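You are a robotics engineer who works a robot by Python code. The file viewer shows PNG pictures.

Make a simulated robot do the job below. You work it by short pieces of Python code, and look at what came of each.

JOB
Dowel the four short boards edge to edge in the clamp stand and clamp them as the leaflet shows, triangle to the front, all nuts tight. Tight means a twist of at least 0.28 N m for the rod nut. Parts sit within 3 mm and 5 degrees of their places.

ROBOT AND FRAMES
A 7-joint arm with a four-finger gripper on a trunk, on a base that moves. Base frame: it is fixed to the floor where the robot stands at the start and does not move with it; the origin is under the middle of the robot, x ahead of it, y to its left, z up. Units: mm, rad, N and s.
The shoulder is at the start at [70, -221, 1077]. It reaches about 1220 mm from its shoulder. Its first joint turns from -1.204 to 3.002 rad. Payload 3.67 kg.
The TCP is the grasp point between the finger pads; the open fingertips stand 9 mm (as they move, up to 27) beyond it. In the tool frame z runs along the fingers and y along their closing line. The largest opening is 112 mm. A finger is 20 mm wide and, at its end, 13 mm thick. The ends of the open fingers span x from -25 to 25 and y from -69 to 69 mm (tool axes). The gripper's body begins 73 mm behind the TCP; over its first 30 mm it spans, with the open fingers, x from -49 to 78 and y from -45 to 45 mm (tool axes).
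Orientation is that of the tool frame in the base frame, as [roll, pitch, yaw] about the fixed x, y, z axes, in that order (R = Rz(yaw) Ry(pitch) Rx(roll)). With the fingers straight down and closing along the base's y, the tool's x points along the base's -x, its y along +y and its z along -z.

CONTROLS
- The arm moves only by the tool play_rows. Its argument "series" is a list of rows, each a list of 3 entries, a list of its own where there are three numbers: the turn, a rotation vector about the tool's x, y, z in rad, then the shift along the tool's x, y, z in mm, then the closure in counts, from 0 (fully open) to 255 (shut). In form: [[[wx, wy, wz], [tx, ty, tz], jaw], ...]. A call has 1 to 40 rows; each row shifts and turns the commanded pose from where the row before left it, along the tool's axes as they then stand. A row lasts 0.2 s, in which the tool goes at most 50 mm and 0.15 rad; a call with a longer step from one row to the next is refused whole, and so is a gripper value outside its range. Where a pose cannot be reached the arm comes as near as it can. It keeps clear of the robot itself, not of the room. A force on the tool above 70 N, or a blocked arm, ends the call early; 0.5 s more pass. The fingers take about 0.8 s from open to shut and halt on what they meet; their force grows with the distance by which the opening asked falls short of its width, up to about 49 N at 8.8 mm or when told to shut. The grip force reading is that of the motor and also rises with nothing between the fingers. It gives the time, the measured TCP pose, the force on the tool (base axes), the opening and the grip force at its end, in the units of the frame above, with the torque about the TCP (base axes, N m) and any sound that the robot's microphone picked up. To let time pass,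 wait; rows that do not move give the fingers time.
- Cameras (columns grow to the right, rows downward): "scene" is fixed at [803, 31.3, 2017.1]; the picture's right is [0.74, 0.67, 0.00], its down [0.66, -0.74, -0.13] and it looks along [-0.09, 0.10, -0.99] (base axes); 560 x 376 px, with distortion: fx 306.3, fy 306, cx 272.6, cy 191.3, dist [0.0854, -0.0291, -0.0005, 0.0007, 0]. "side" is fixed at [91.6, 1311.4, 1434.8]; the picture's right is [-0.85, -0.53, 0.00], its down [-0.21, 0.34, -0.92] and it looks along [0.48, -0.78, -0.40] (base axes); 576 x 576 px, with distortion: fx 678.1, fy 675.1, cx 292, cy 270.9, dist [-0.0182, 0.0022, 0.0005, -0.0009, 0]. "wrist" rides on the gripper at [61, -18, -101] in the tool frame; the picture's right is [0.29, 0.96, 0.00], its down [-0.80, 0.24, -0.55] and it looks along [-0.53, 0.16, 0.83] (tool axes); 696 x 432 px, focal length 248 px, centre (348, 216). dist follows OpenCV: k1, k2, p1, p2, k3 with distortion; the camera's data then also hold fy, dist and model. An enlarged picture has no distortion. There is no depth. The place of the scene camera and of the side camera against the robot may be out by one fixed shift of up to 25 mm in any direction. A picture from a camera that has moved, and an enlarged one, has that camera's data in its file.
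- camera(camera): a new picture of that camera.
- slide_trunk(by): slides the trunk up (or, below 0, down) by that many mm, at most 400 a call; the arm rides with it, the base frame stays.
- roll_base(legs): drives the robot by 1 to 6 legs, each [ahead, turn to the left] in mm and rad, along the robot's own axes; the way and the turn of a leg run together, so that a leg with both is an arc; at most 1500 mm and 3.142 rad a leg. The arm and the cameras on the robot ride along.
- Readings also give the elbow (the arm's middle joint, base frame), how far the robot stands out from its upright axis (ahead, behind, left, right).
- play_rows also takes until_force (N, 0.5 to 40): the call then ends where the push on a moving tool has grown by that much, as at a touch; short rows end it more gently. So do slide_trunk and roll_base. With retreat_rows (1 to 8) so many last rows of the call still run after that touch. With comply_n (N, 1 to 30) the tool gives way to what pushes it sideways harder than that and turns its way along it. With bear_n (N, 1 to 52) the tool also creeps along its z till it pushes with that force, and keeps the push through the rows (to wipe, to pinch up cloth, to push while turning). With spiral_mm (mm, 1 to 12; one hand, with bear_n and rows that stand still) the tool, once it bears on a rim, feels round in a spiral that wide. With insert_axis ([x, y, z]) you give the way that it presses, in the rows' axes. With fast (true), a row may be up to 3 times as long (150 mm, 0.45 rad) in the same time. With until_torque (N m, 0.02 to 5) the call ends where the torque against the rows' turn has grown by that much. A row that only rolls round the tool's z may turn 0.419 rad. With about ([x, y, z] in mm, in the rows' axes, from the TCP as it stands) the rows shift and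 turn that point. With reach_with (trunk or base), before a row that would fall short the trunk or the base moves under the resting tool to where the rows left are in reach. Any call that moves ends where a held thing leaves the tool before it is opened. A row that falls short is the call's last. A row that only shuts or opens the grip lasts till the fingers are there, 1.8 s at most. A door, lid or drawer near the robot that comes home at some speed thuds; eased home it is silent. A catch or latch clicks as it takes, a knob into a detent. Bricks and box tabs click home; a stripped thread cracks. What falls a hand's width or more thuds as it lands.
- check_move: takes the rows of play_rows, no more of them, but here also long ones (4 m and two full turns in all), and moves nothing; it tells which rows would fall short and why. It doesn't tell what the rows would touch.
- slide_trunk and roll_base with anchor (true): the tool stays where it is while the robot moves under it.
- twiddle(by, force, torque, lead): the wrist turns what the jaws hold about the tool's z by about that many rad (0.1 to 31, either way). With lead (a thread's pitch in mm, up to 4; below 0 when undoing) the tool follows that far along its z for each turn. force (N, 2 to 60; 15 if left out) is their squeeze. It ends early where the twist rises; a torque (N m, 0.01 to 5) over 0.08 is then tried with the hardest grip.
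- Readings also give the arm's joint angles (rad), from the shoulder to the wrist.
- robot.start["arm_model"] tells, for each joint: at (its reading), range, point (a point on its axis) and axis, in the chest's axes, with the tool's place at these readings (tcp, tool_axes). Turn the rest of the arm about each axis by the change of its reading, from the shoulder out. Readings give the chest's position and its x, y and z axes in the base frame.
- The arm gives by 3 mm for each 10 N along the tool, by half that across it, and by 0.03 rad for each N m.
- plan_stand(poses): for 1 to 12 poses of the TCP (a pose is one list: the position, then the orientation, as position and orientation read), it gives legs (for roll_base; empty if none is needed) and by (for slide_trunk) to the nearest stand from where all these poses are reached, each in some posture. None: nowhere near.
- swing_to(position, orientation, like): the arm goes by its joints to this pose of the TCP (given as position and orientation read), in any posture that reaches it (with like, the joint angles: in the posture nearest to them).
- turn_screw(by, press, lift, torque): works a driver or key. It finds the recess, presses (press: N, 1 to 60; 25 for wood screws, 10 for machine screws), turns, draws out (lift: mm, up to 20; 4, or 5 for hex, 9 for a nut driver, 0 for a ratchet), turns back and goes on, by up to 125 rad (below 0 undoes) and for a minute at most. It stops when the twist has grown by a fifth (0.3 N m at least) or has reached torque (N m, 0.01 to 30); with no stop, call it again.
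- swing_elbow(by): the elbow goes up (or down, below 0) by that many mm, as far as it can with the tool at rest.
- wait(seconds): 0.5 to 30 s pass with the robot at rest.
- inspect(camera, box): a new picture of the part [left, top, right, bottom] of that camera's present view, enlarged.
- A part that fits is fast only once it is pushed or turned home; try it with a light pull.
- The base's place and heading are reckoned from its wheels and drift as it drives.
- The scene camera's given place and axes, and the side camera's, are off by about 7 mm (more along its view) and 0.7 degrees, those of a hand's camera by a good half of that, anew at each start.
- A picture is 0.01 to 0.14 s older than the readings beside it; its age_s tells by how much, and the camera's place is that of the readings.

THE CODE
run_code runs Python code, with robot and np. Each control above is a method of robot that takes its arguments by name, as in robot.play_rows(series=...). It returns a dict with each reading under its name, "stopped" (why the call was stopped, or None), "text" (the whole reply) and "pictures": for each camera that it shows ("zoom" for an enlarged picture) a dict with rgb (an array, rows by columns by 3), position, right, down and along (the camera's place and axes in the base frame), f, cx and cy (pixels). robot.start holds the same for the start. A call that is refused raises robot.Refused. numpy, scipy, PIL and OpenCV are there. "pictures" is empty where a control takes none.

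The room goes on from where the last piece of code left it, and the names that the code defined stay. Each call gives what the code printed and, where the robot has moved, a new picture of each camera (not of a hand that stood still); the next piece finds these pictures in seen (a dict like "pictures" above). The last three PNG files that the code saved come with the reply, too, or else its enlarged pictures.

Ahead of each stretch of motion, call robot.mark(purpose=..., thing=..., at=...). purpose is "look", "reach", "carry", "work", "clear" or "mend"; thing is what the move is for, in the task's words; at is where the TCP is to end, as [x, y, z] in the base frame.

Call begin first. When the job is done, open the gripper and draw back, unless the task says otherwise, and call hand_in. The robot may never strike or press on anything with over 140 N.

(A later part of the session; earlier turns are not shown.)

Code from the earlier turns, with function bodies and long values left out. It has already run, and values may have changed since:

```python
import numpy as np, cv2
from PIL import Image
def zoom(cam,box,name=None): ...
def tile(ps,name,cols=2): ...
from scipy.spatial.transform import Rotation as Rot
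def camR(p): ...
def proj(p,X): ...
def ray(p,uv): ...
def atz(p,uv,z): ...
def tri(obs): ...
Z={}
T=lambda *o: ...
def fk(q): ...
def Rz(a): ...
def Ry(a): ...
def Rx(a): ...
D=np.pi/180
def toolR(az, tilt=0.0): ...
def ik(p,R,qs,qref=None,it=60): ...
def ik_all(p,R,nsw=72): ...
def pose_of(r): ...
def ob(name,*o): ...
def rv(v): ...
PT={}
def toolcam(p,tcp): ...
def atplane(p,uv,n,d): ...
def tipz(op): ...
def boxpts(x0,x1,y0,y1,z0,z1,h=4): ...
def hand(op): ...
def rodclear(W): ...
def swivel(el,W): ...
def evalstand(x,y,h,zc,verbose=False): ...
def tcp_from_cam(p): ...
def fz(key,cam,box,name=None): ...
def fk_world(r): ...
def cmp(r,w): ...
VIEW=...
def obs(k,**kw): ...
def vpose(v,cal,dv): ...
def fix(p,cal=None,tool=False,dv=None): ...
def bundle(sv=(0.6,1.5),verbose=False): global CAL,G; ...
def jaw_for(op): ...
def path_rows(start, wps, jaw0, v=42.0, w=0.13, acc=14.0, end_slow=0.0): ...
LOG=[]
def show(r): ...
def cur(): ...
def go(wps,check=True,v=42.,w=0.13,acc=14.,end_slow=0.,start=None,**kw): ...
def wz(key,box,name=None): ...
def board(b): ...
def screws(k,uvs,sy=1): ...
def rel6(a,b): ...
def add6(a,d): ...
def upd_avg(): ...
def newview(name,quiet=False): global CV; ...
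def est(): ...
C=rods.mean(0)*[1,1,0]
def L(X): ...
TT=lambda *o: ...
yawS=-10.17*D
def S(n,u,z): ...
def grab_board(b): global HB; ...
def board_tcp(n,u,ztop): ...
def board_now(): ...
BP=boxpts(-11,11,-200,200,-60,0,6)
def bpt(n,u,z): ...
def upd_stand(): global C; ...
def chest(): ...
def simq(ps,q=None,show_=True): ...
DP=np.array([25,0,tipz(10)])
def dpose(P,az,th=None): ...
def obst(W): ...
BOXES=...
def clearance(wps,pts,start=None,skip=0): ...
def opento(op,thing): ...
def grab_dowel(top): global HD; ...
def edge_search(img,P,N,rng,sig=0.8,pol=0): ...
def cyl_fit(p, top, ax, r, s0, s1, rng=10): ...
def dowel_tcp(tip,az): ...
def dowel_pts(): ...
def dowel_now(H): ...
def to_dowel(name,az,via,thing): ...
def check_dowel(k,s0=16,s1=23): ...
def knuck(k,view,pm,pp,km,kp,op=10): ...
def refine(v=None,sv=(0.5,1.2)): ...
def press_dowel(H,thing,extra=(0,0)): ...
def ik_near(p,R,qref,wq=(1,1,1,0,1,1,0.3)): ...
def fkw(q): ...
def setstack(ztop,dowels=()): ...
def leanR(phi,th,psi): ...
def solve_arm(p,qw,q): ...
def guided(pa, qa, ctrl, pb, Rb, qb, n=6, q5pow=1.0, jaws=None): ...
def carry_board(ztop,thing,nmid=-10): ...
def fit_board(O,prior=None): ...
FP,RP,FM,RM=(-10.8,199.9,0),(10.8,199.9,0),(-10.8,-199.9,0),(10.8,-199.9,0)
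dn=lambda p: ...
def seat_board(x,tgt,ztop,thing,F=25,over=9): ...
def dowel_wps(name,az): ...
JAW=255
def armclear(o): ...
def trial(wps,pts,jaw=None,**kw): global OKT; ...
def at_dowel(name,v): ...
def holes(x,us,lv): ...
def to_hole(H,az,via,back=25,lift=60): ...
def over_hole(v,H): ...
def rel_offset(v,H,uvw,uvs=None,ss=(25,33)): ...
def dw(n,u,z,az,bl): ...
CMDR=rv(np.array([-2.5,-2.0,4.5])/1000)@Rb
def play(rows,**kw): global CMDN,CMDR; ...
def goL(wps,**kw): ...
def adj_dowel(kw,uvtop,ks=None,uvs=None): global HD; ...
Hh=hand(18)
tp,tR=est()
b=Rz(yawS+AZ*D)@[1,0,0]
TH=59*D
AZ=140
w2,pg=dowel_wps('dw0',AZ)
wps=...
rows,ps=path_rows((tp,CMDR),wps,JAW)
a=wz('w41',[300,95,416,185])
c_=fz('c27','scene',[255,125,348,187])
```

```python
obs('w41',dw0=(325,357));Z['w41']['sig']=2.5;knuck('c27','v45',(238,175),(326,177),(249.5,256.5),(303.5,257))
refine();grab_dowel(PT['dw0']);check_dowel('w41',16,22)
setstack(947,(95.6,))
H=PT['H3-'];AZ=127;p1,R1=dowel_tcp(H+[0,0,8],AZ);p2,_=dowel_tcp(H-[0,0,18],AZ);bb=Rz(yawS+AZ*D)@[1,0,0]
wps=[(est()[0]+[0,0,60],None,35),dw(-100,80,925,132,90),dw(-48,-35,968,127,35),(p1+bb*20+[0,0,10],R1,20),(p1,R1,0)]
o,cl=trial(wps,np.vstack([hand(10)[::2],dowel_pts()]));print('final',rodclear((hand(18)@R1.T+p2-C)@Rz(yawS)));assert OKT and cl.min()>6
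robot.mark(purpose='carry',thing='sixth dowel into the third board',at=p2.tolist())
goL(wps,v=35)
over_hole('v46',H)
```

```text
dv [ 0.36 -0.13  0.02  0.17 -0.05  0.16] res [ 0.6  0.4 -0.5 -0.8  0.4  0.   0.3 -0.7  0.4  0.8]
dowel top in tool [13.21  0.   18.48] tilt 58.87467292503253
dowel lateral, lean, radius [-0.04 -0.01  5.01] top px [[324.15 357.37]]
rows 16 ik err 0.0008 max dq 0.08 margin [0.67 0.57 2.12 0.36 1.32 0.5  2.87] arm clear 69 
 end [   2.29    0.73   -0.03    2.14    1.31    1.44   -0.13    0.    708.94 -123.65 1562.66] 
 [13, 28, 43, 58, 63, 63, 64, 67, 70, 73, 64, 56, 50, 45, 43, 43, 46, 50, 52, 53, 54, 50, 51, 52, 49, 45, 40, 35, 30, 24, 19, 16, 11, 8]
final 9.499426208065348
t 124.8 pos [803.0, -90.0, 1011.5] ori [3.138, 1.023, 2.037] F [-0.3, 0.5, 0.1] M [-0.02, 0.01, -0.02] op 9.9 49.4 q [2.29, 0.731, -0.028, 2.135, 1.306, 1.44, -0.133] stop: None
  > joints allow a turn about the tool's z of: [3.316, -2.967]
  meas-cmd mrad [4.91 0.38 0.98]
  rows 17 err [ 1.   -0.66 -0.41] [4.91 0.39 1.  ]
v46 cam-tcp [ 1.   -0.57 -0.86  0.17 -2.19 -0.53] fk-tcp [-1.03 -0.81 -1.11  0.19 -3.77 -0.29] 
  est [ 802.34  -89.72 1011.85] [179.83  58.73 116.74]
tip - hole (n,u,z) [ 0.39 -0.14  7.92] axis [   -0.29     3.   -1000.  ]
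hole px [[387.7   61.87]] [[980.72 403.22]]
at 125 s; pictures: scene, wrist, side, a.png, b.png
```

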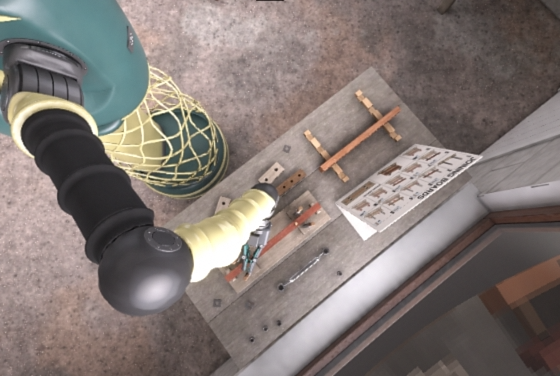

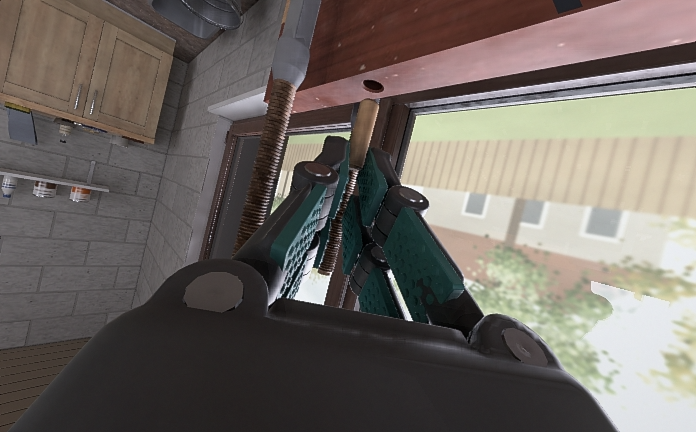

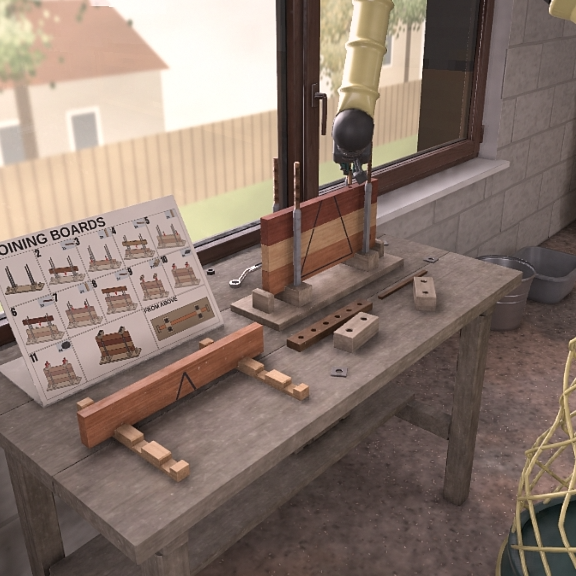

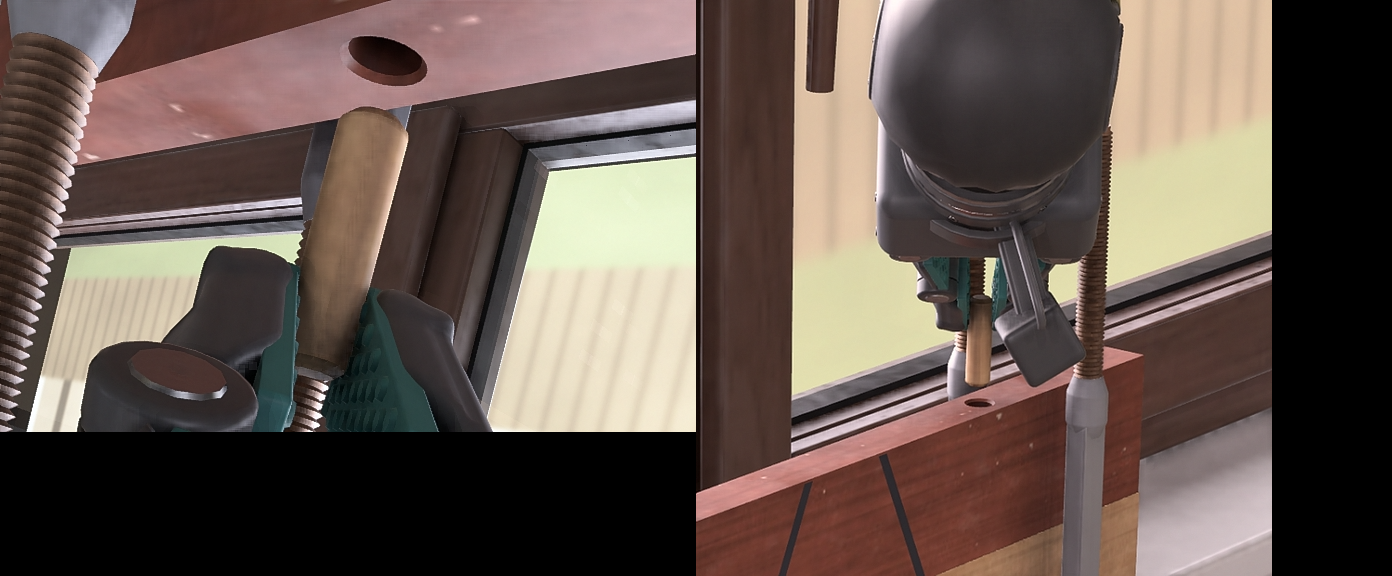

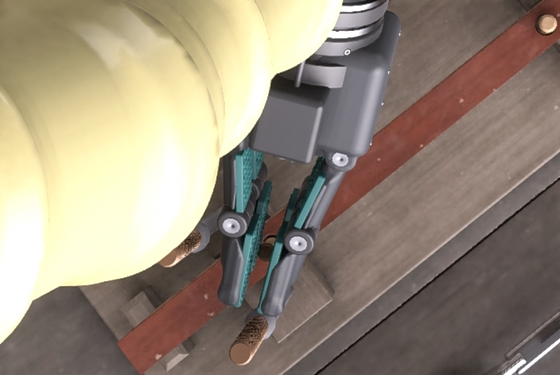

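```python
obs('v46z',H3M=(384,61));Z['v46z']['sig']=1.5;knuck('v46c','v46',None,(340,159),(232,226),(300,243))
refine();de=rel_offset('v46',H,(384,61),(283.5,402.5),ss=(18,33))
press_dowel(H,'sixth dowel: press it into the third board',-de)
newview('v47');dowel_now(H)
a=wz('w42',[305,95,421,185],'a.png')
```

```text
dv [ 0.81  0.22 -0.15 -0.3   0.39  0.24] res [-0.9 -0.3  0.7  0.8 -1.4 -1.6 -2.2 -0.1]
tip - hole (n,u,z) [1.13 0.2  7.78] axis [   -0.62     2.64 -1000.  ]
v46z lateral -0.81 radius 5.06 fit -0.1 lean -0.019
v46s lateral -0.92 radius 5.03 fit -0.38 lean -0.027
offset [1.05 0.1 ]
tip - hole (n,u,z) [1.13 0.2  7.78] axis [   -0.62     2.64 -1000.  ]
t 127.0 pos [801.5, -89.2, 985.8] ori [3.134, 1.027, 2.035] F [1.1, -0.5, 3.2] M [-0.1, -0.04, 0.0] op 9.9 49.1 q [2.224, 0.728, -0.007, 2.112, 1.29, 1.426, -0.099] stop: stopped in row 8: the force on the tool changed by as much as was asked; the commanded pose now lies on the row's line, as far along as the tool got
  > joints allow a turn about the tool's z of: [3.316, -2.967]
  > stopped in row 8: the force on the tool changed by as much as was asked; the commanded pose now lies on the row's line, as far along as the tool got
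  meas-cmd mrad [ 1.45 -3.33  2.25]
  rows 8 err [-0.6   0.21  6.87] [-0.44 -3.41  1.15]
v47 cam-tcp [ 0.57 -1.01 -0.77  0.42 -0.3   0.99] fk-tcp [-1.42  0.01 -1.28 -0.79 -0.04  1.32] 
  est [801.   -88.96 986.39] [179.49  58.85 116.51]
tip - hole (n,u,z) [ -0.84   0.38 -17.52] axis [   3.45    3.15 -999.99]
at 127 s; pictures: scene, wrist, side, a.png
```

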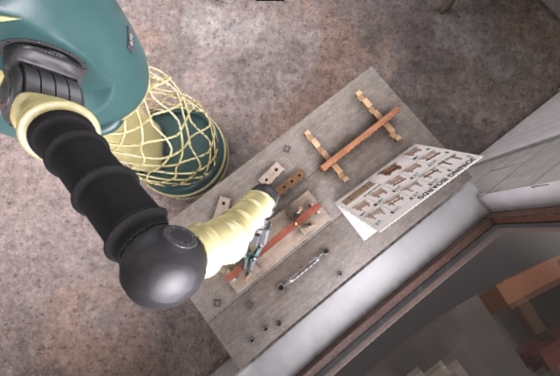

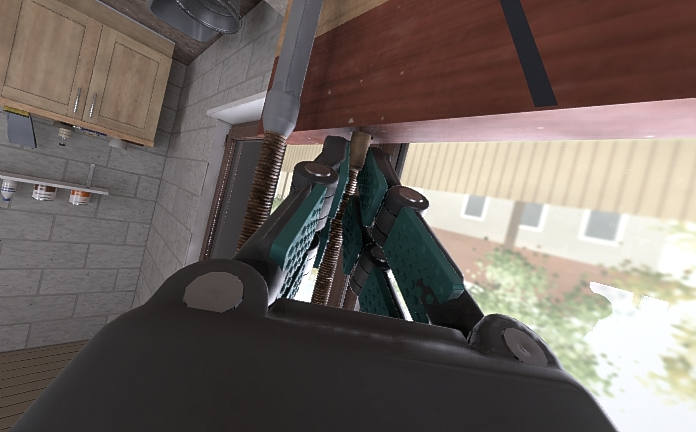

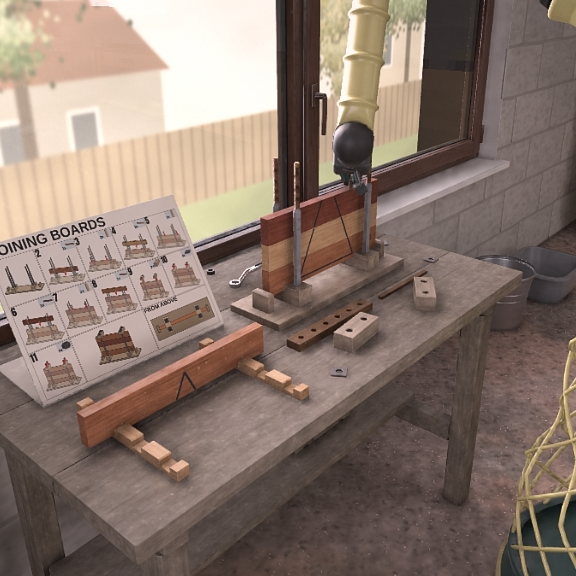

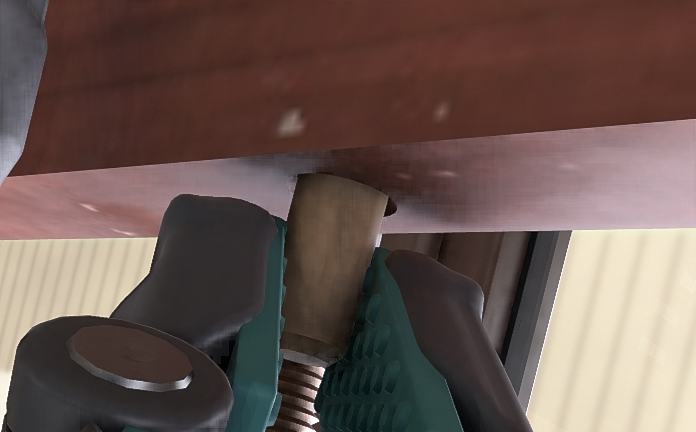

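```python
opento(18,'sixth dowel')
newview('v48',True);tp,tR=est();b=Rz(yawS+AZ*D)@[1,0,0]
c,yw=board('a');Rb=toolR(yw-np.pi/2);ph=np.array([c[0],c[1],783+80.]);pg=np.array([c[0],c[1],783.])
pa=tp+b*70+Rz(yawS)@[-20,0,0]+[0,0,22];qa=simq([(pa,tR)],show_=False)[-1,:7];qb=ik_near(ph,Rb,np.array([1.7,.05,.1,1.0,-.1,-.75,-.5]));print(qa,qb)
for pw in(1.9,):
    wps=[(tp+b*10+[0,0,20],None,12,None),(tp+b*35+[0,0,23],None,20,None),(pa,None,25,None)]+guided(pa,qa,S(-190,150,950),ph,Rb,qb,q5pow=pw,jaws=(jaw_for(18),jaw_for(48)))+[(pg,Rb,0,jaw_for(42))]
    o,cl=trial(wps,hand(20)[::3]);print(clearance(wps,hand(44)[::3],est())[-10:])
    rows,ps=path_rows((tp,CMDR),wps,JAW);print(robot.check_move(series=rows)['text'])
```

```text
t 127.7 pos [801.8, -89.1, 985.2] ori [3.137, 1.028, 2.037] F [-0.05, -0.43, 1.42] M [-0.01, 0.0, 0.04] op 17.8 0.1 q [2.22, 0.726, -0.007, 2.112, 1.29, 1.426, -0.098] stop: None
  > joints allow a turn about the tool's z of: [3.316, -2.967]
  meas-cmd mrad [-0.14 -2.39  1.68]
[ 2.19  0.64  0.13  2.17  1.41  1.5  -0.03] [ 1.8  -0.01  0.1   1.09 -0.14 -0.72 -0.47]
rows 30 ik err 0.0007 max dq 0.16 margin [0.69 0.18 2.28 0.15 1.48 0.53 2.02] arm clear 61 
 end [   1.65   -0.21   -0.29    0.97    0.46   -0.73   -0.79    0.    540.27  331.06 1339.67] 
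 [9, 11, 15, 23, 29, 36, 43, 46, 48, 50, 52, 54, 56, 57, 59, 60, 61, 61, 62, 63, 63, 65, 66, 63, 58, 54, 51, 50, 49, 50, 52, 54, 54, 53, 53, 54, 56, 60, 64, 68, 72, 73, 74, 77, 81, 85, 89, 91, 92, 93, 96, 102, 105, 99, 93, 88, 85, 82, 79, 76, 73, 70, 67, 64, 62, 58, 52, 44, 33, 20, 5, 0, 0, 0]
[62. 58. 52. 44. 34. 22. 12. 11. 11. 11.]
every row is in reach
at 128 s; pictures: scene, wrist, side
```

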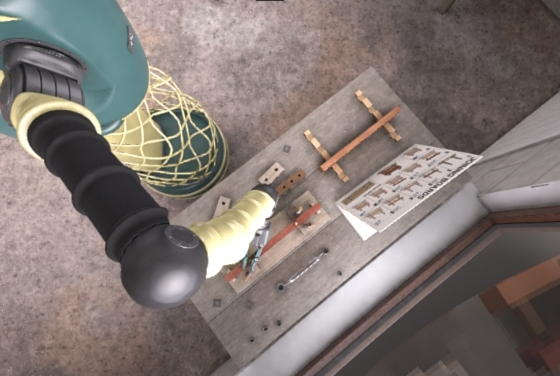

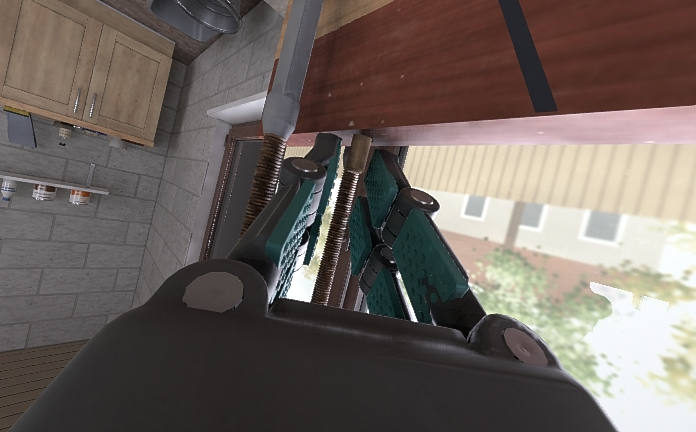

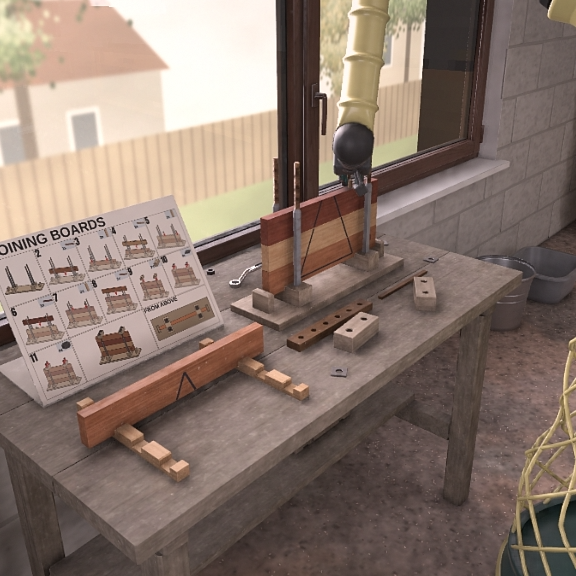

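```python
robot.mark(purpose='reach',thing='fourth board (triangle tip)',at=pg.tolist())
goL(wps)
newview('v49');tp,tR=est();print(tR.T@(c-tp),Rot.from_matrix(tR@Rb.T).as_rotvec()*1000)
a=fz('s41','side',[255,165,351,261]);b_=fz('s42','side',[310,150,406,246]);tile([a,b_],'a.png')
a=fz('c28','scene',[255,185,348,247]);b_=fz('c29','scene',[195,240,288,302]);tile([a,b_],'b.png')
```

```text
t 134.2 pos [816.3, 540.9, 782.2] ori [3.141, 0.005, -1.748] F [-1.0, -0.7, 0.0] M [0.02, 0.0, 0.01] op 42.7 0.1 q [1.658, -0.204, -0.276, 0.984, 0.452, -0.724, -0.791] stop: None
  > joints allow a turn about the tool's z of: [4.014, -2.793]
  meas-cmd mrad [ 5.01 -0.31  2.78]
  rows 30 err [ 1.17  0.07 -0.8 ] [ 5.03 -0.3   2.78]
v49 cam-tcp [-0.63  1.    0.11 -1.51  2.48  1.44] fk-tcp [ 0.31  0.34 -2.68  1.22  0.98 -0.37] 
  est [815.88 541.08 783.05] [ 179.96    0.22 -100.17]
[ 0.37  0.7  -3.71] [ 3.91 -0.    2.42]
at 134 s; pictures: scene, wrist, side, a.png, b.png
```

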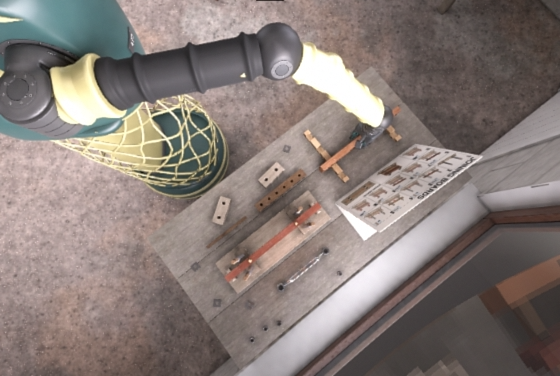

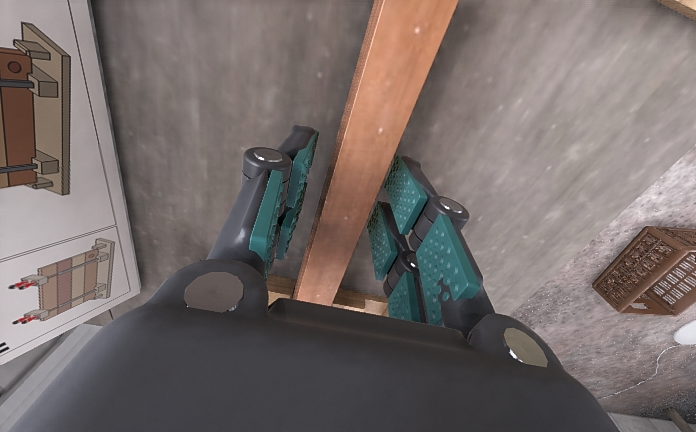

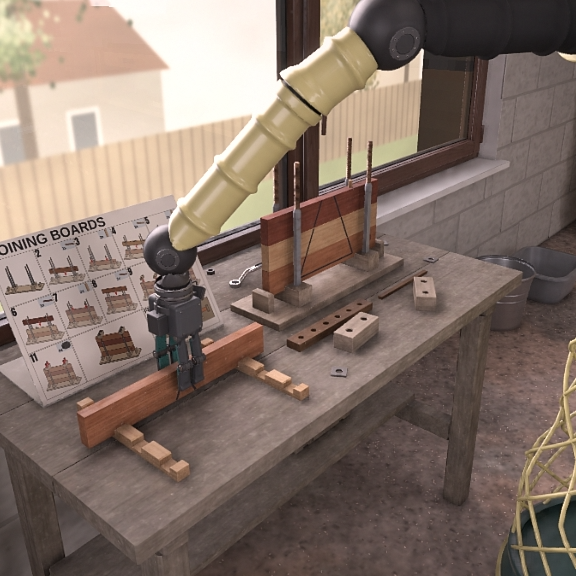

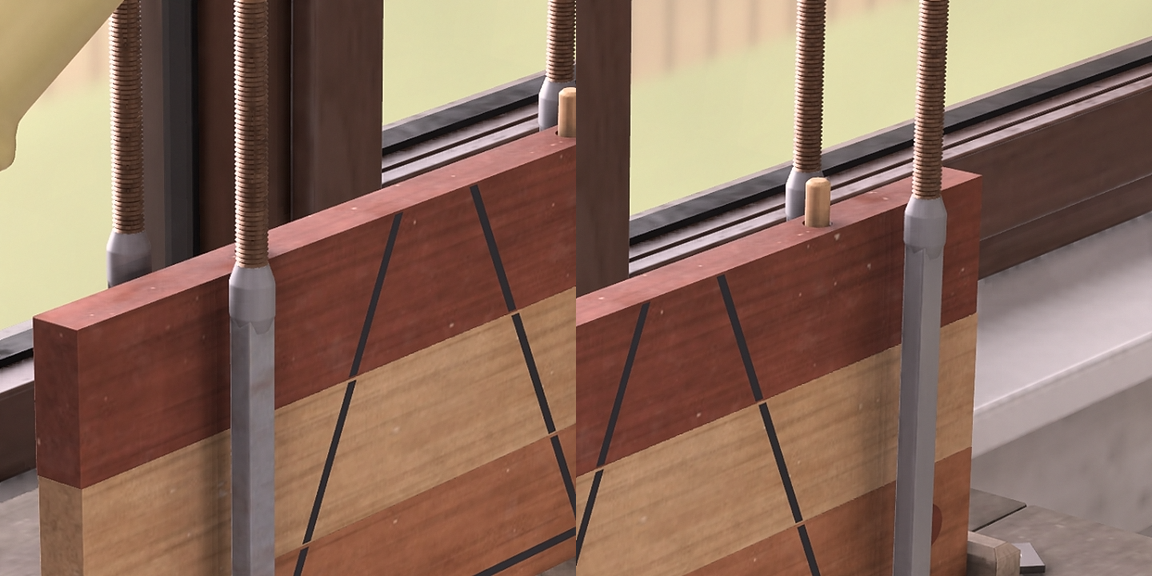

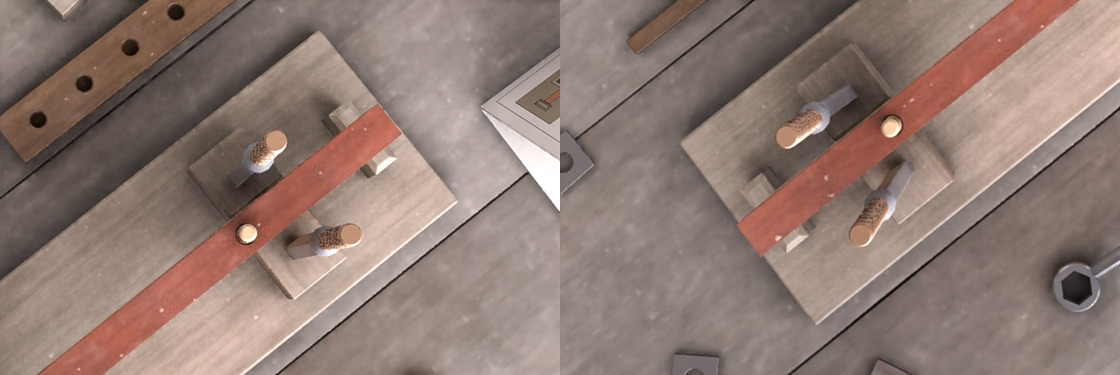

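```python
print('dowel tops',L(atz(fix(Z['c28']),(247,233),965)),TT(('s42',(818-576,180.5)),('c29',(889.5-560,126))))
play([[[0,0,0],[0,0.5,0],255]])
newview('v50');grab_board('a')
BOXES.pop('a');setstack(947,(95.6,-99.6))
p1,R1=board_tcp(-0.6,0.3,1033)
wps=[(est()[0]+[0,0,90],None,60),(board_tcp(-30,380,1150)[0],R1,110),(board_tcp(0,0,1150)[0],R1,55),(p1,R1,0)]
o,cl=trial(wps,np.vstack([BP@HB[1].T+HB[0],hand(22)[::5]]));assert OKT and cl[2:].min()>6
robot.mark(purpose='carry',thing='fourth board (triangle tip) onto the dowels',at=(p1-[0,0,26]).tolist())
goL(wps)
newview('v51');board_now()
a=fz('s43','side',[235,160,331,256]);b_=fz('s44','side',[300,130,396,226]);tile([a,b_],'a.png')
a=fz('c30','scene',[265,180,358,242]);b_=fz('c31','scene',[185,245,278,307]);tile([a,b_],'b.png')
```

```text
dowel tops [ -1.22  95.98 965.  ] [ -1.06 -98.2  965.19]
t 135.0 pos [815.4, 540.1, 782.5] ori [3.141, 0.002, -1.748] F [1.2, 0.0, -0.7] M [-0.27, 0.01, 0.05] op 22.1 49.1 q [1.658, -0.206, -0.274, 0.986, 0.452, -0.723, -0.789] stop: None
  > joints allow a turn about the tool's z of: [4.014, -2.793]
  meas-cmd mrad [1.22 0.27 2.32]
v50 cam-tcp [-0.96 -0.47  0.3  -0.26 -2.61 -1.  ] fk-tcp [-0.89  2.15 -1.52 -0.36 -1.65  0.33] 
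  est [814.96 540.8  782.91] [ 179.95    0.2  -100.14]
board in tool [-0.07  0.   -3.86] [  -3.42    0.   -999.99]
rows 25 ik err 0.0007 max dq 0.07 margin [0.36 0.19 2.01 0.48 2.42 1.2  1.6 ] arm clear 161 
 end [   2.45    0.36   -0.5     2.02    0.19   -0.37   -1.4     0.    616.27   -7.29 1685.05] 
 [0, 11, 26, 40, 55, 70, 84, 96, 100, 105, 112, 110, 102, 94, 87, 79, 72, 67, 65, 66, 71, 77, 74, 65, 54, 43, 31, 23, 21, 25, 28, 31, 32, 32, 32, 32, 32, 32, 32, 32, 32, 32, 32, 32, 32, 33, 33, 33, 33, 30, 24, 16, 13, 13, 13, 13, 13, 13, 8]
t 141.1 pos [823.8, 1.5, 1029.0] ori [3.14, 0.004, -1.745] F [-0.4, 0.0, -3.2] M [-0.01, 0.0, 0.01] op 22.1 48.8 q [2.44, 0.346, -0.503, 2.016, 0.244, -0.37, -1.447] stop: None
  > joints allow a turn about the tool's z of: [5.236, -2.793]
  meas-cmd mrad [0.86 1.45 3.32]
  rows 25 err [-0.02  0.65 -0.14] [0.85 1.47 3.3 ]
v51 cam-tcp [-1.35 -1.42 -0.35 -0.94  0.62  3.39] fk-tcp [-0.59 -0.86  0.07  0.3   0.87  2.92] 
  est [ 824.66    2.01 1029.09] [ 179.9    0.2 -100.1]
board at (n,u,ztop) [   0.03    1.58 1032.95] rot mrad (about n,u,z) [0.08 1.82 1.2 ]
at 141 s; pictures: scene, wrist, side, a.png, b.png
```

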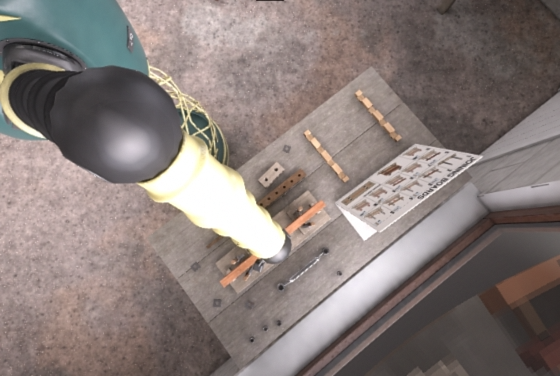

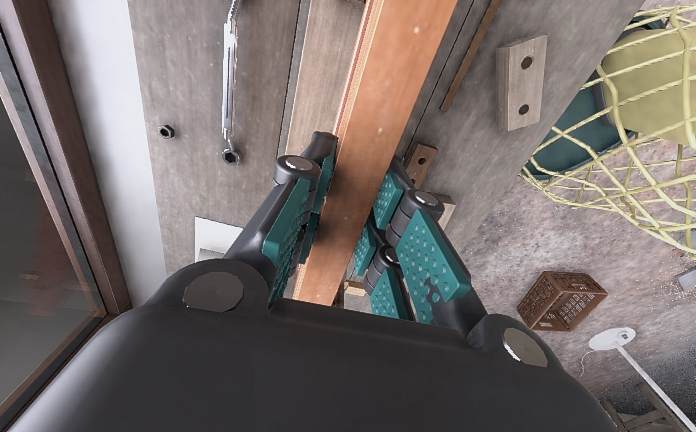

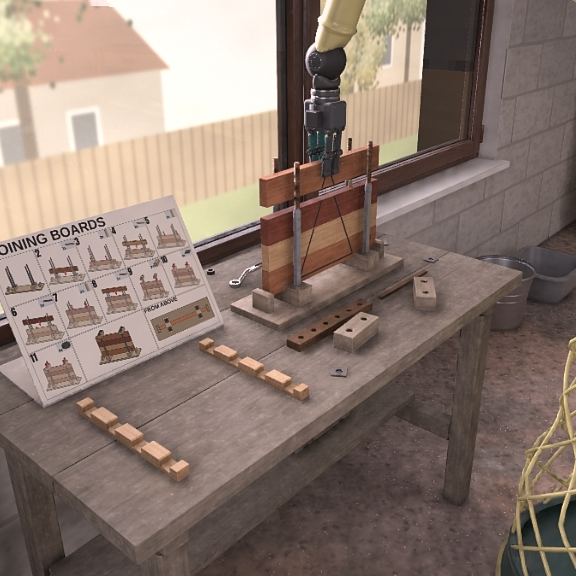

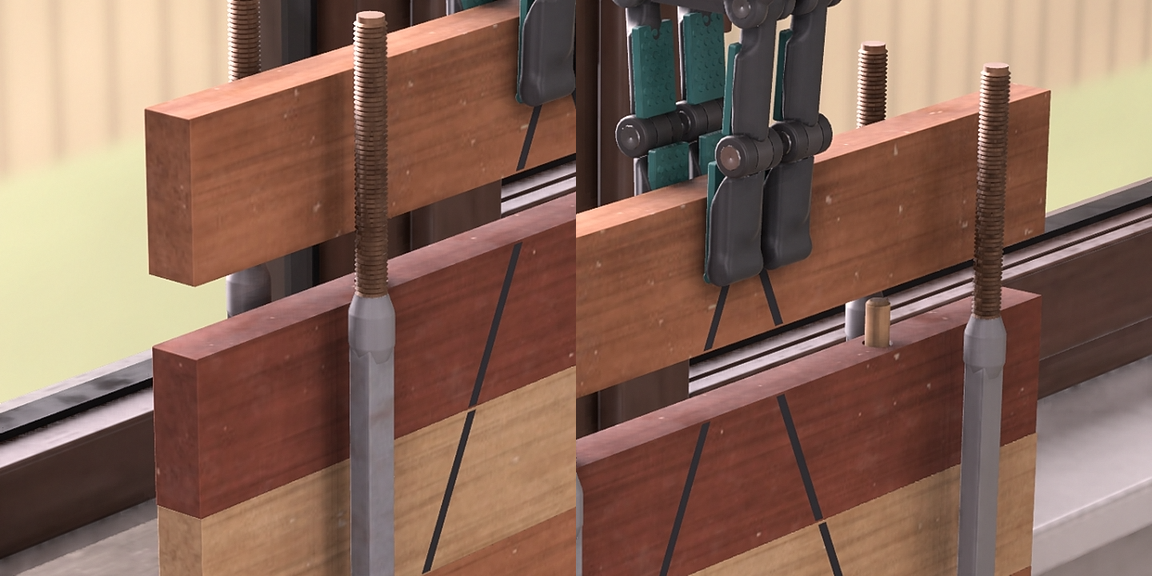

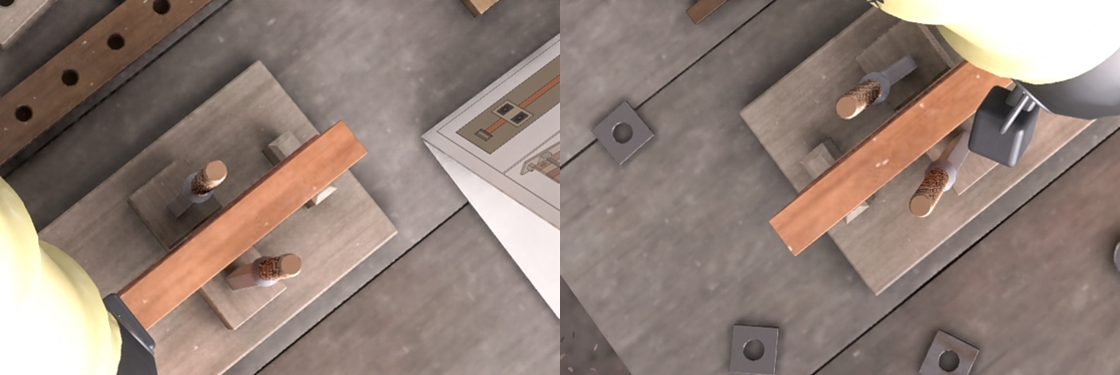

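```python
x1=fit_board([('s43',(197,359),FP),('s43',(153,346),RP),('s44',(465,295),FM),('c28',(376,106),FP),('c28',(400,136),RP),('c29',(176,224),FM),('c29',(200,256),RM)])
x2=fit_board([('s43',(190,120),FP),('s43',(145,109),RP),('s43',(193,286),dn(FP)),('s43',(149,273),dn(RP)),('s44',(474,91),FM),('s44',(470,231),dn(FM)),
('c30',(342,121),FP),('c30',(367,153),RP),('c31',(209,221),FM),('c31',(235,255),RM)],board_now())
assert abs(x2[0])<3 and abs(x2[1])<3
seat_board(x2,(-0.8,0.5,0.3),1007,'fourth board (triangle tip): press it onto the dowels')
newview('v52');board_now()
a=fz('s45','side',[235,150,331,246]);b_=fz('s46','side',[300,130,396,226]);tile([a,b_],'a.png')
```

```text
fit (n,u,z) [ -0.37   0.46 946.93] rot [-0.21  0.24  0.93] rms 0.99
board at (n,u,ztop) [   0.03    1.58 1032.95] rot mrad (about n,u,z) [0.08 1.82 1.2 ]
fit (n,u,z) [   0.45    0.38 1033.2 ] rot [-0.63  1.46 -0.41] rms 1.22
t 143.3 pos [822.3, 1.8, 1002.9] ori [-3.141, 0.002, -1.749] F [-0.3, -3.5, 19.9] M [-0.28, 0.12, -0.27] op 22.1 48.9 q [2.396, 0.374, -0.476, 2.005, 0.239, -0.328, -1.442] stop: None
  > joints allow a turn about the tool's z of: [5.236, -2.793]
  meas-cmd mrad [-2.    0.96 -1.95]
  rows 9 err [-1.16 -0.55  9.01] [-2.27 -0.56 -2.62]
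v52 cam-tcp [-0.65 -1.17  1.14  0.01 -2.46 -0.59] fk-tcp [-1.89 -0.21 -0.28  1.14 -2.78 -1.75] 
  est [ 822.9     2.55 1002.62] [-179.94    0.21 -100.17]
board at (n,u,ztop) [  -1.81    1.81 1006.48] rot mrad (about n,u,z) [ 0.33 -0.98  0.08]
at 143 s; pictures: scene, wrist, side, a.png
```

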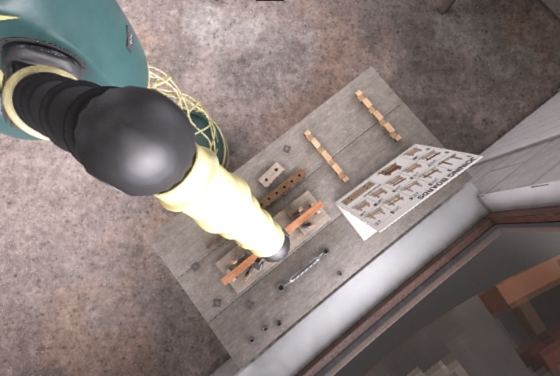

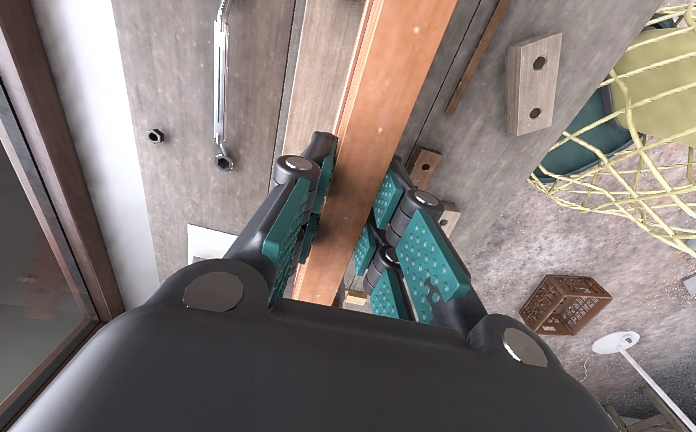

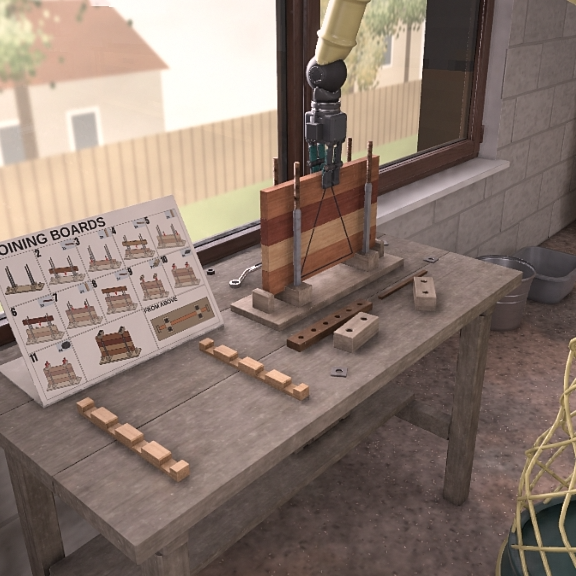

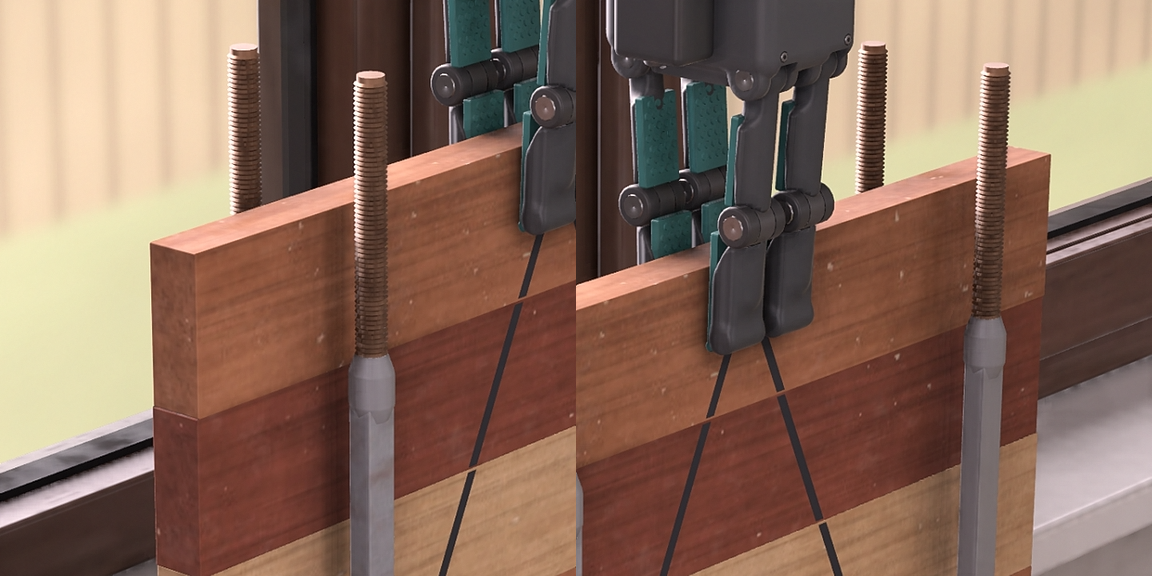

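```python
robot.mark(purpose='clear',thing='fourth board (triangle tip)',at=[float(x) for x in cur()[0]])
play([[[0,0,0],[0,0,-7],255],[[0,0,0],[0,0,-1],jaw_for(44)]])
newview('v53',True);tp,tR=est();setstack(1007)
def caul(n):
    a,b=PT['c%s1'%n],PT['c%s2'%n];return (a+b)/2,np.arctan2(*(a-b)[[1,0]]),np.linalg.norm(a-b)
print(caul('A'),caul('B'))
c,az,_=caul('A');Rg=toolR(az+np.pi);pg=c+[0,0,tipz(40)-20]
ca=BOXES.pop('caulA');BOXES['holder']=(np.array([-160,25,720]),np.array([-130,275,736]))
wps=[(tp+[0,0,55],None,30,None),(S(-110,20,1040),None,80,jaw_for(56)),(pg+[0,0,70],Rg,50,jaw_for(62)),(pg,Rg,0,jaw_for(58))]
o,cl=trial(wps,hand(50)[::3]);print(o[::2,:7]);rows,ps=path_rows((tp,CMDR),wps,JAW);print(robot.check_move(series=rows)['text'])
```

```text
t 144.3 pos [822.1, 1.3, 1002.5] ori [3.141, 0.002, -1.749] F [0.2, -0.7, 0.0] M [0.0, 0.0, 0.02] op 43.7 0.1 q [2.4, 0.374, -0.478, 2.011, 0.237, -0.325, -1.442] stop: None
  > joints allow a turn about the tool's z of: [5.236, -2.793]
  meas-cmd mrad [-1.45  1.97 -1.63]
(array([638.86, 194.4 , 754.61]), np.float64(1.5081694202098719), np.float64(60.108335702573)) (array([585.78, -49.31, 754.73]), np.float64(2.004547890641355), np.float64(60.386600735389685))
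rows 15 ik err 0.0009 max dq 0.08 margin [0.46 0.57 2.06 0.27 2.47 1.64 1.56] arm clear 100 
 end [   1.89    0.18   -0.01    1.99    0.38    0.12   -1.29    0.    663.14  185.68 1463.68] 
 [12, 12, 12, 18, 20, 18, 17, 24, 35, 46, 56, 64, 67, 71, 70, 71, 73, 72, 75, 79, 84, 90, 91, 94, 99, 102, 90, 77, 64, 51, 38, 26, 17, 15]
[[ 2.41  0.37 -0.49  2.01  0.24 -0.34 -1.44]
 [ 2.5   0.3  -0.51  2.08  0.24 -0.37 -1.42]
 [ 2.49  0.26 -0.42  2.22  0.28 -0.23 -1.39]
 [ 2.36  0.25 -0.28  2.23  0.32 -0.1  -1.36]
 [ 2.21  0.22 -0.16  2.18  0.36 -0.01 -1.32]
 [ 2.06  0.17 -0.07  2.1   0.39  0.06 -1.3 ]
 [ 1.94  0.17 -0.02  2.03  0.39  0.1  -1.29]
 [ 1.89  0.18 -0.01  1.99  0.38  0.12 -1.29]]
every row is in reach
at 144 s; pictures: scene, wrist, side
```

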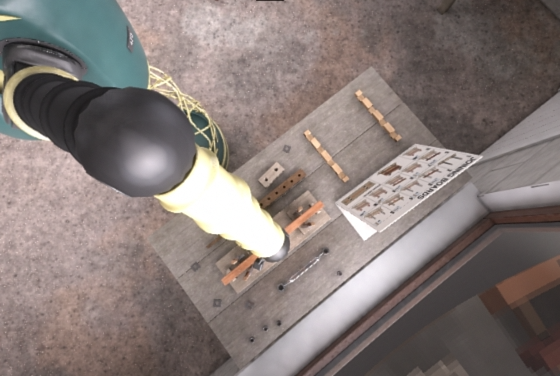

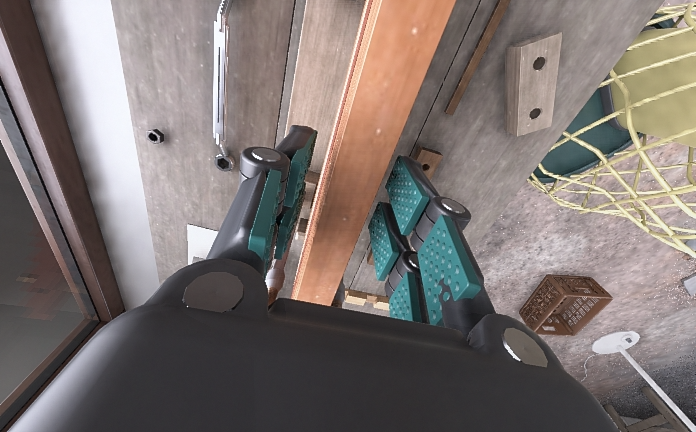

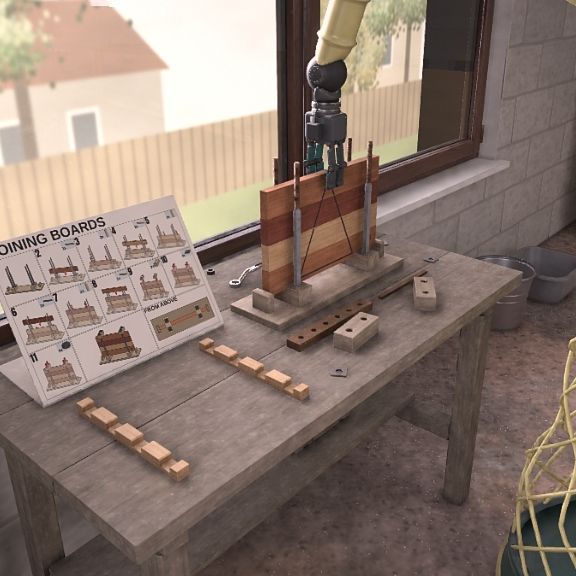

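```python
robot.mark(purpose='reach',thing='first clamp block',at=pg.tolist())
goL(wps)
newview('v54');tp,tR=est();print(tR.T@(c-tp),Rot.from_matrix(tR@Rg.T).as_rotvec()*1000)
a=wz('w43',[290,95,440,215]);b_=wz('w44',[270,215,386,295]);tile([a,b_],'a.png');print(proj(fix(a),PT['cA2']),proj(fix(b_),PT['cA1']))
```

```text
t 147.7 pos [637.8, 194.9, 767.7] ori [3.141, 0.0, -1.632] F [-2.3, -2.7, 20.3] M [0.09, 0.05, -0.07] op 63.5 18.1 q [1.904, 0.171, -0.017, 2.004, 0.363, 0.108, -1.267] stop: None
  > joints allow a turn about the tool's z of: [5.76, -3.665]
  meas-cmd mrad [0.03 0.59 1.44]
  rows 15 err [-1.06  0.5   6.31] [0.04 0.59 1.42]
v54 cam-tcp [ 0.16 -1.41 -0.05 -1.53  1.41 -0.48] fk-tcp [ 0.48  1.76 -0.07 -3.03  1.07 -0.65] 
  est [637.67 194.7  767.74] [179.88  -0.05 -93.48]
[ 0.21 -1.23 13.12] [-0.69  2.16  1.8 ]
[[336.33 163.79]] [[356.19 121.56]]
at 148 s; pictures: scene, wrist, side, a.png
```

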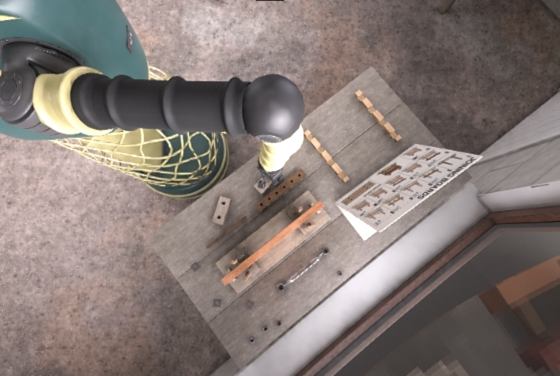

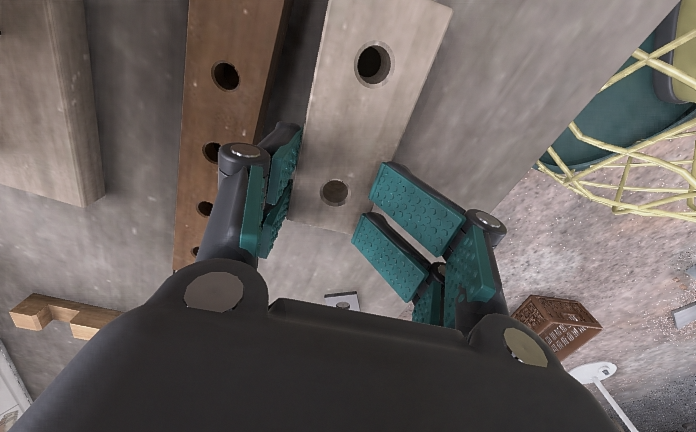

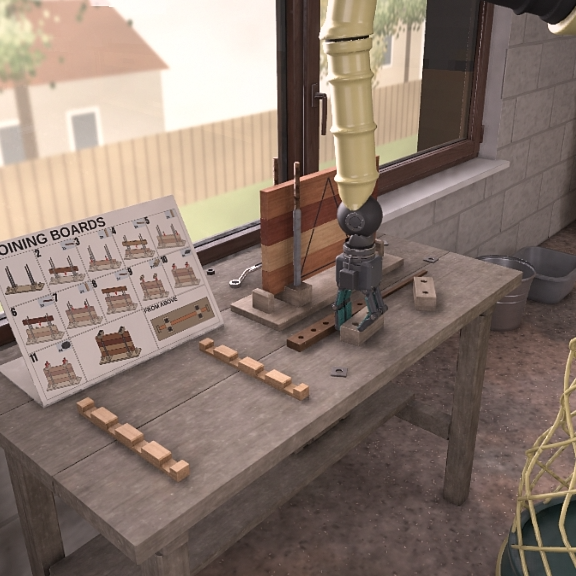

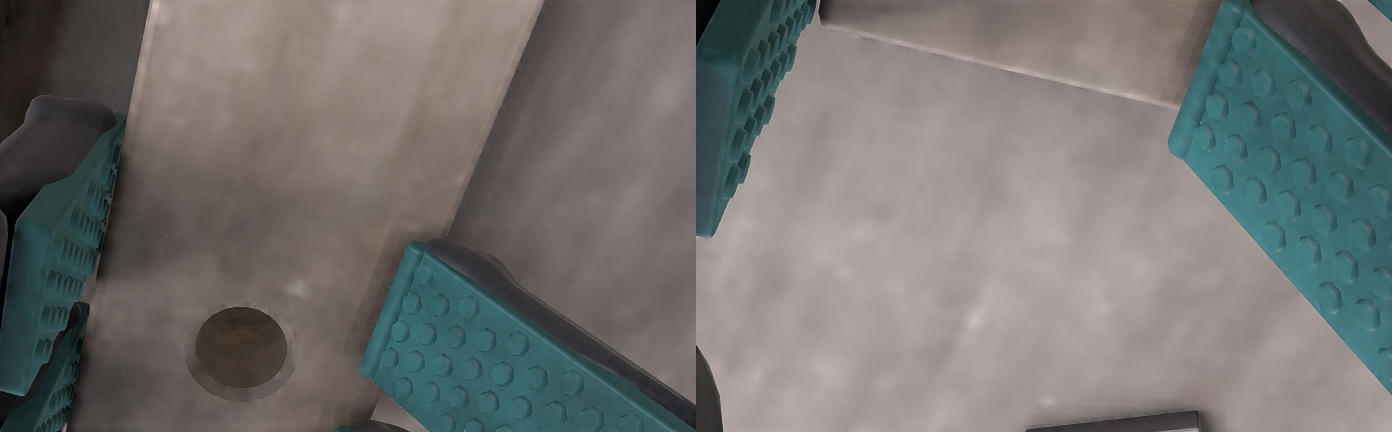

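```python
w=fix(Z['v54']);h=[atz(w,uv,754.6) for uv in((373,63),(335,192))];print(h,[L(x) for x in h],L(PT['cA2']),L(PT['cA1']),[tR.T@(x-tp) for x in h])
print([tR.T@(atz(w,uv,754.6)-tp) for uv in((290,218),(452,7),(328,0),(380,163))])
a=fz('s47','side',[315,265,411,361]);b_=fz('c32','scene',[230,150,323,212]);tile([a,b_],'a.png')
rows,ps=path_rows((VIEW['v53']['avg'][0],CMDR),wps,100);print(np.array([Rg.T@(p-pg) for p,R in ps]))
```

```text
[array([640.58, 133.62, 754.6 ]), array([643.69, 193.78, 754.6 ])] [array([-204.41,   98.57,  754.6 ]), array([-211.97,  158.34,  754.6 ])] [-213.39  128.24  754.67] [-220.28  187.95  754.56] [array([60.77, -6.64, 13.18]), array([ 0.54, -6.09, 13.13])]
[array([-22.59, -26.06,  13.07]), array([85.17, 14.79, 13.24]), array([ 74.15, -28.49,  13.14]), array([22.34, 10.92, 13.18])]
[[ 180.69 -195.16 -249.07]
 [ 180.61 -194.88 -271.33]
 [ 173.6  -171.37 -291.62]
 [ 161.57 -131.97 -284.96]
 [ 144.86  -97.49 -269.16]
 [ 123.28  -74.72 -242.04]
 [ 100.37  -60.65 -210.12]
 [  77.45  -46.8  -178.12]
 [  54.52  -32.95 -146.11]
 [  31.6   -19.09 -114.11]
 [  11.48   -6.94  -79.77]
 [   2.07   -1.25  -46.6 ]
 [   0.01   -0.    -21.42]
 [   0.      0.     -5.84]
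 [   0.      0.     -0.  ]]
at 148 s; pictures: a.png
```

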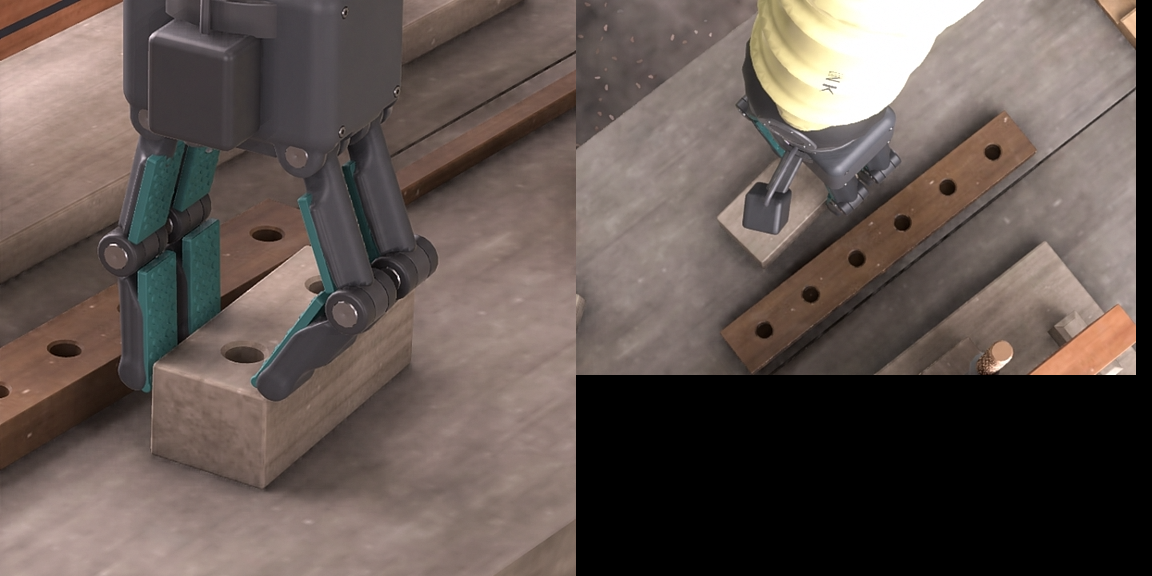

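```python
w=fix(Z['v53']);print(proj(w,[PT['cA2'],PT['cA1'],PT['cB1'],PT['cB2']]))
Image.fromarray(cv2.resize(Z['v53']['rgb'][140:260,390:510],None,fx=4,fy=4,interpolation=cv2.INTER_CUBIC)).save('a.png')
for l in LOG[-3:]: print(l['chest position'],l['trunk travel left (down, up)'],l['robot x, y, heading'])
print(LOG[-1]['text'])
```

```text
[[443.11 222.4 ]
 [430.63 248.43]
 [535.3  112.87]
 [539.48  62.12]]
[36.0, 15.6, 1337.3] [-784.0, 56.0] [35.9, 19.5, 0.773]
[38.0, 15.2, 1336.8] [-784.0, 56.0] [36.0, 19.6, 0.773]
[37.0, 14.7, 1336.9] [-784.0, 56.0] [36.0, 19.6, 0.773]
time: 147.7
position: [637.8, 194.9, 767.7]
orientation: [3.141, 0.0, -1.632]
force: [-2.3, -2.7, 20.3]
moment: [0.09, 0.05, -0.07]
opening: 63.5
grip_force: 18.1
joint angles: [1.904, 0.171, -0.017, 2.004, 0.363, 0.108, -1.267]
elbow: [659.1, 185.6, 1467.4]
joints allow a turn about the tool's z of: [5.76, -3.665]
trunk travel left (down, up): [-784.0, 56.0]
robot x, y, heading: [36.0, 19.6, 0.773]
stands out: [651.0, 280.0, 300.0, 378.0]
chest position: [37.0, 14.7, 1336.9]
chest axes: [[0.717, 0.6971, 0.0001], [-0.6971, 0.717, 0.0004], [0.0002, -0.0003, 1.0]]
at 148 s; pictures: a.png
```

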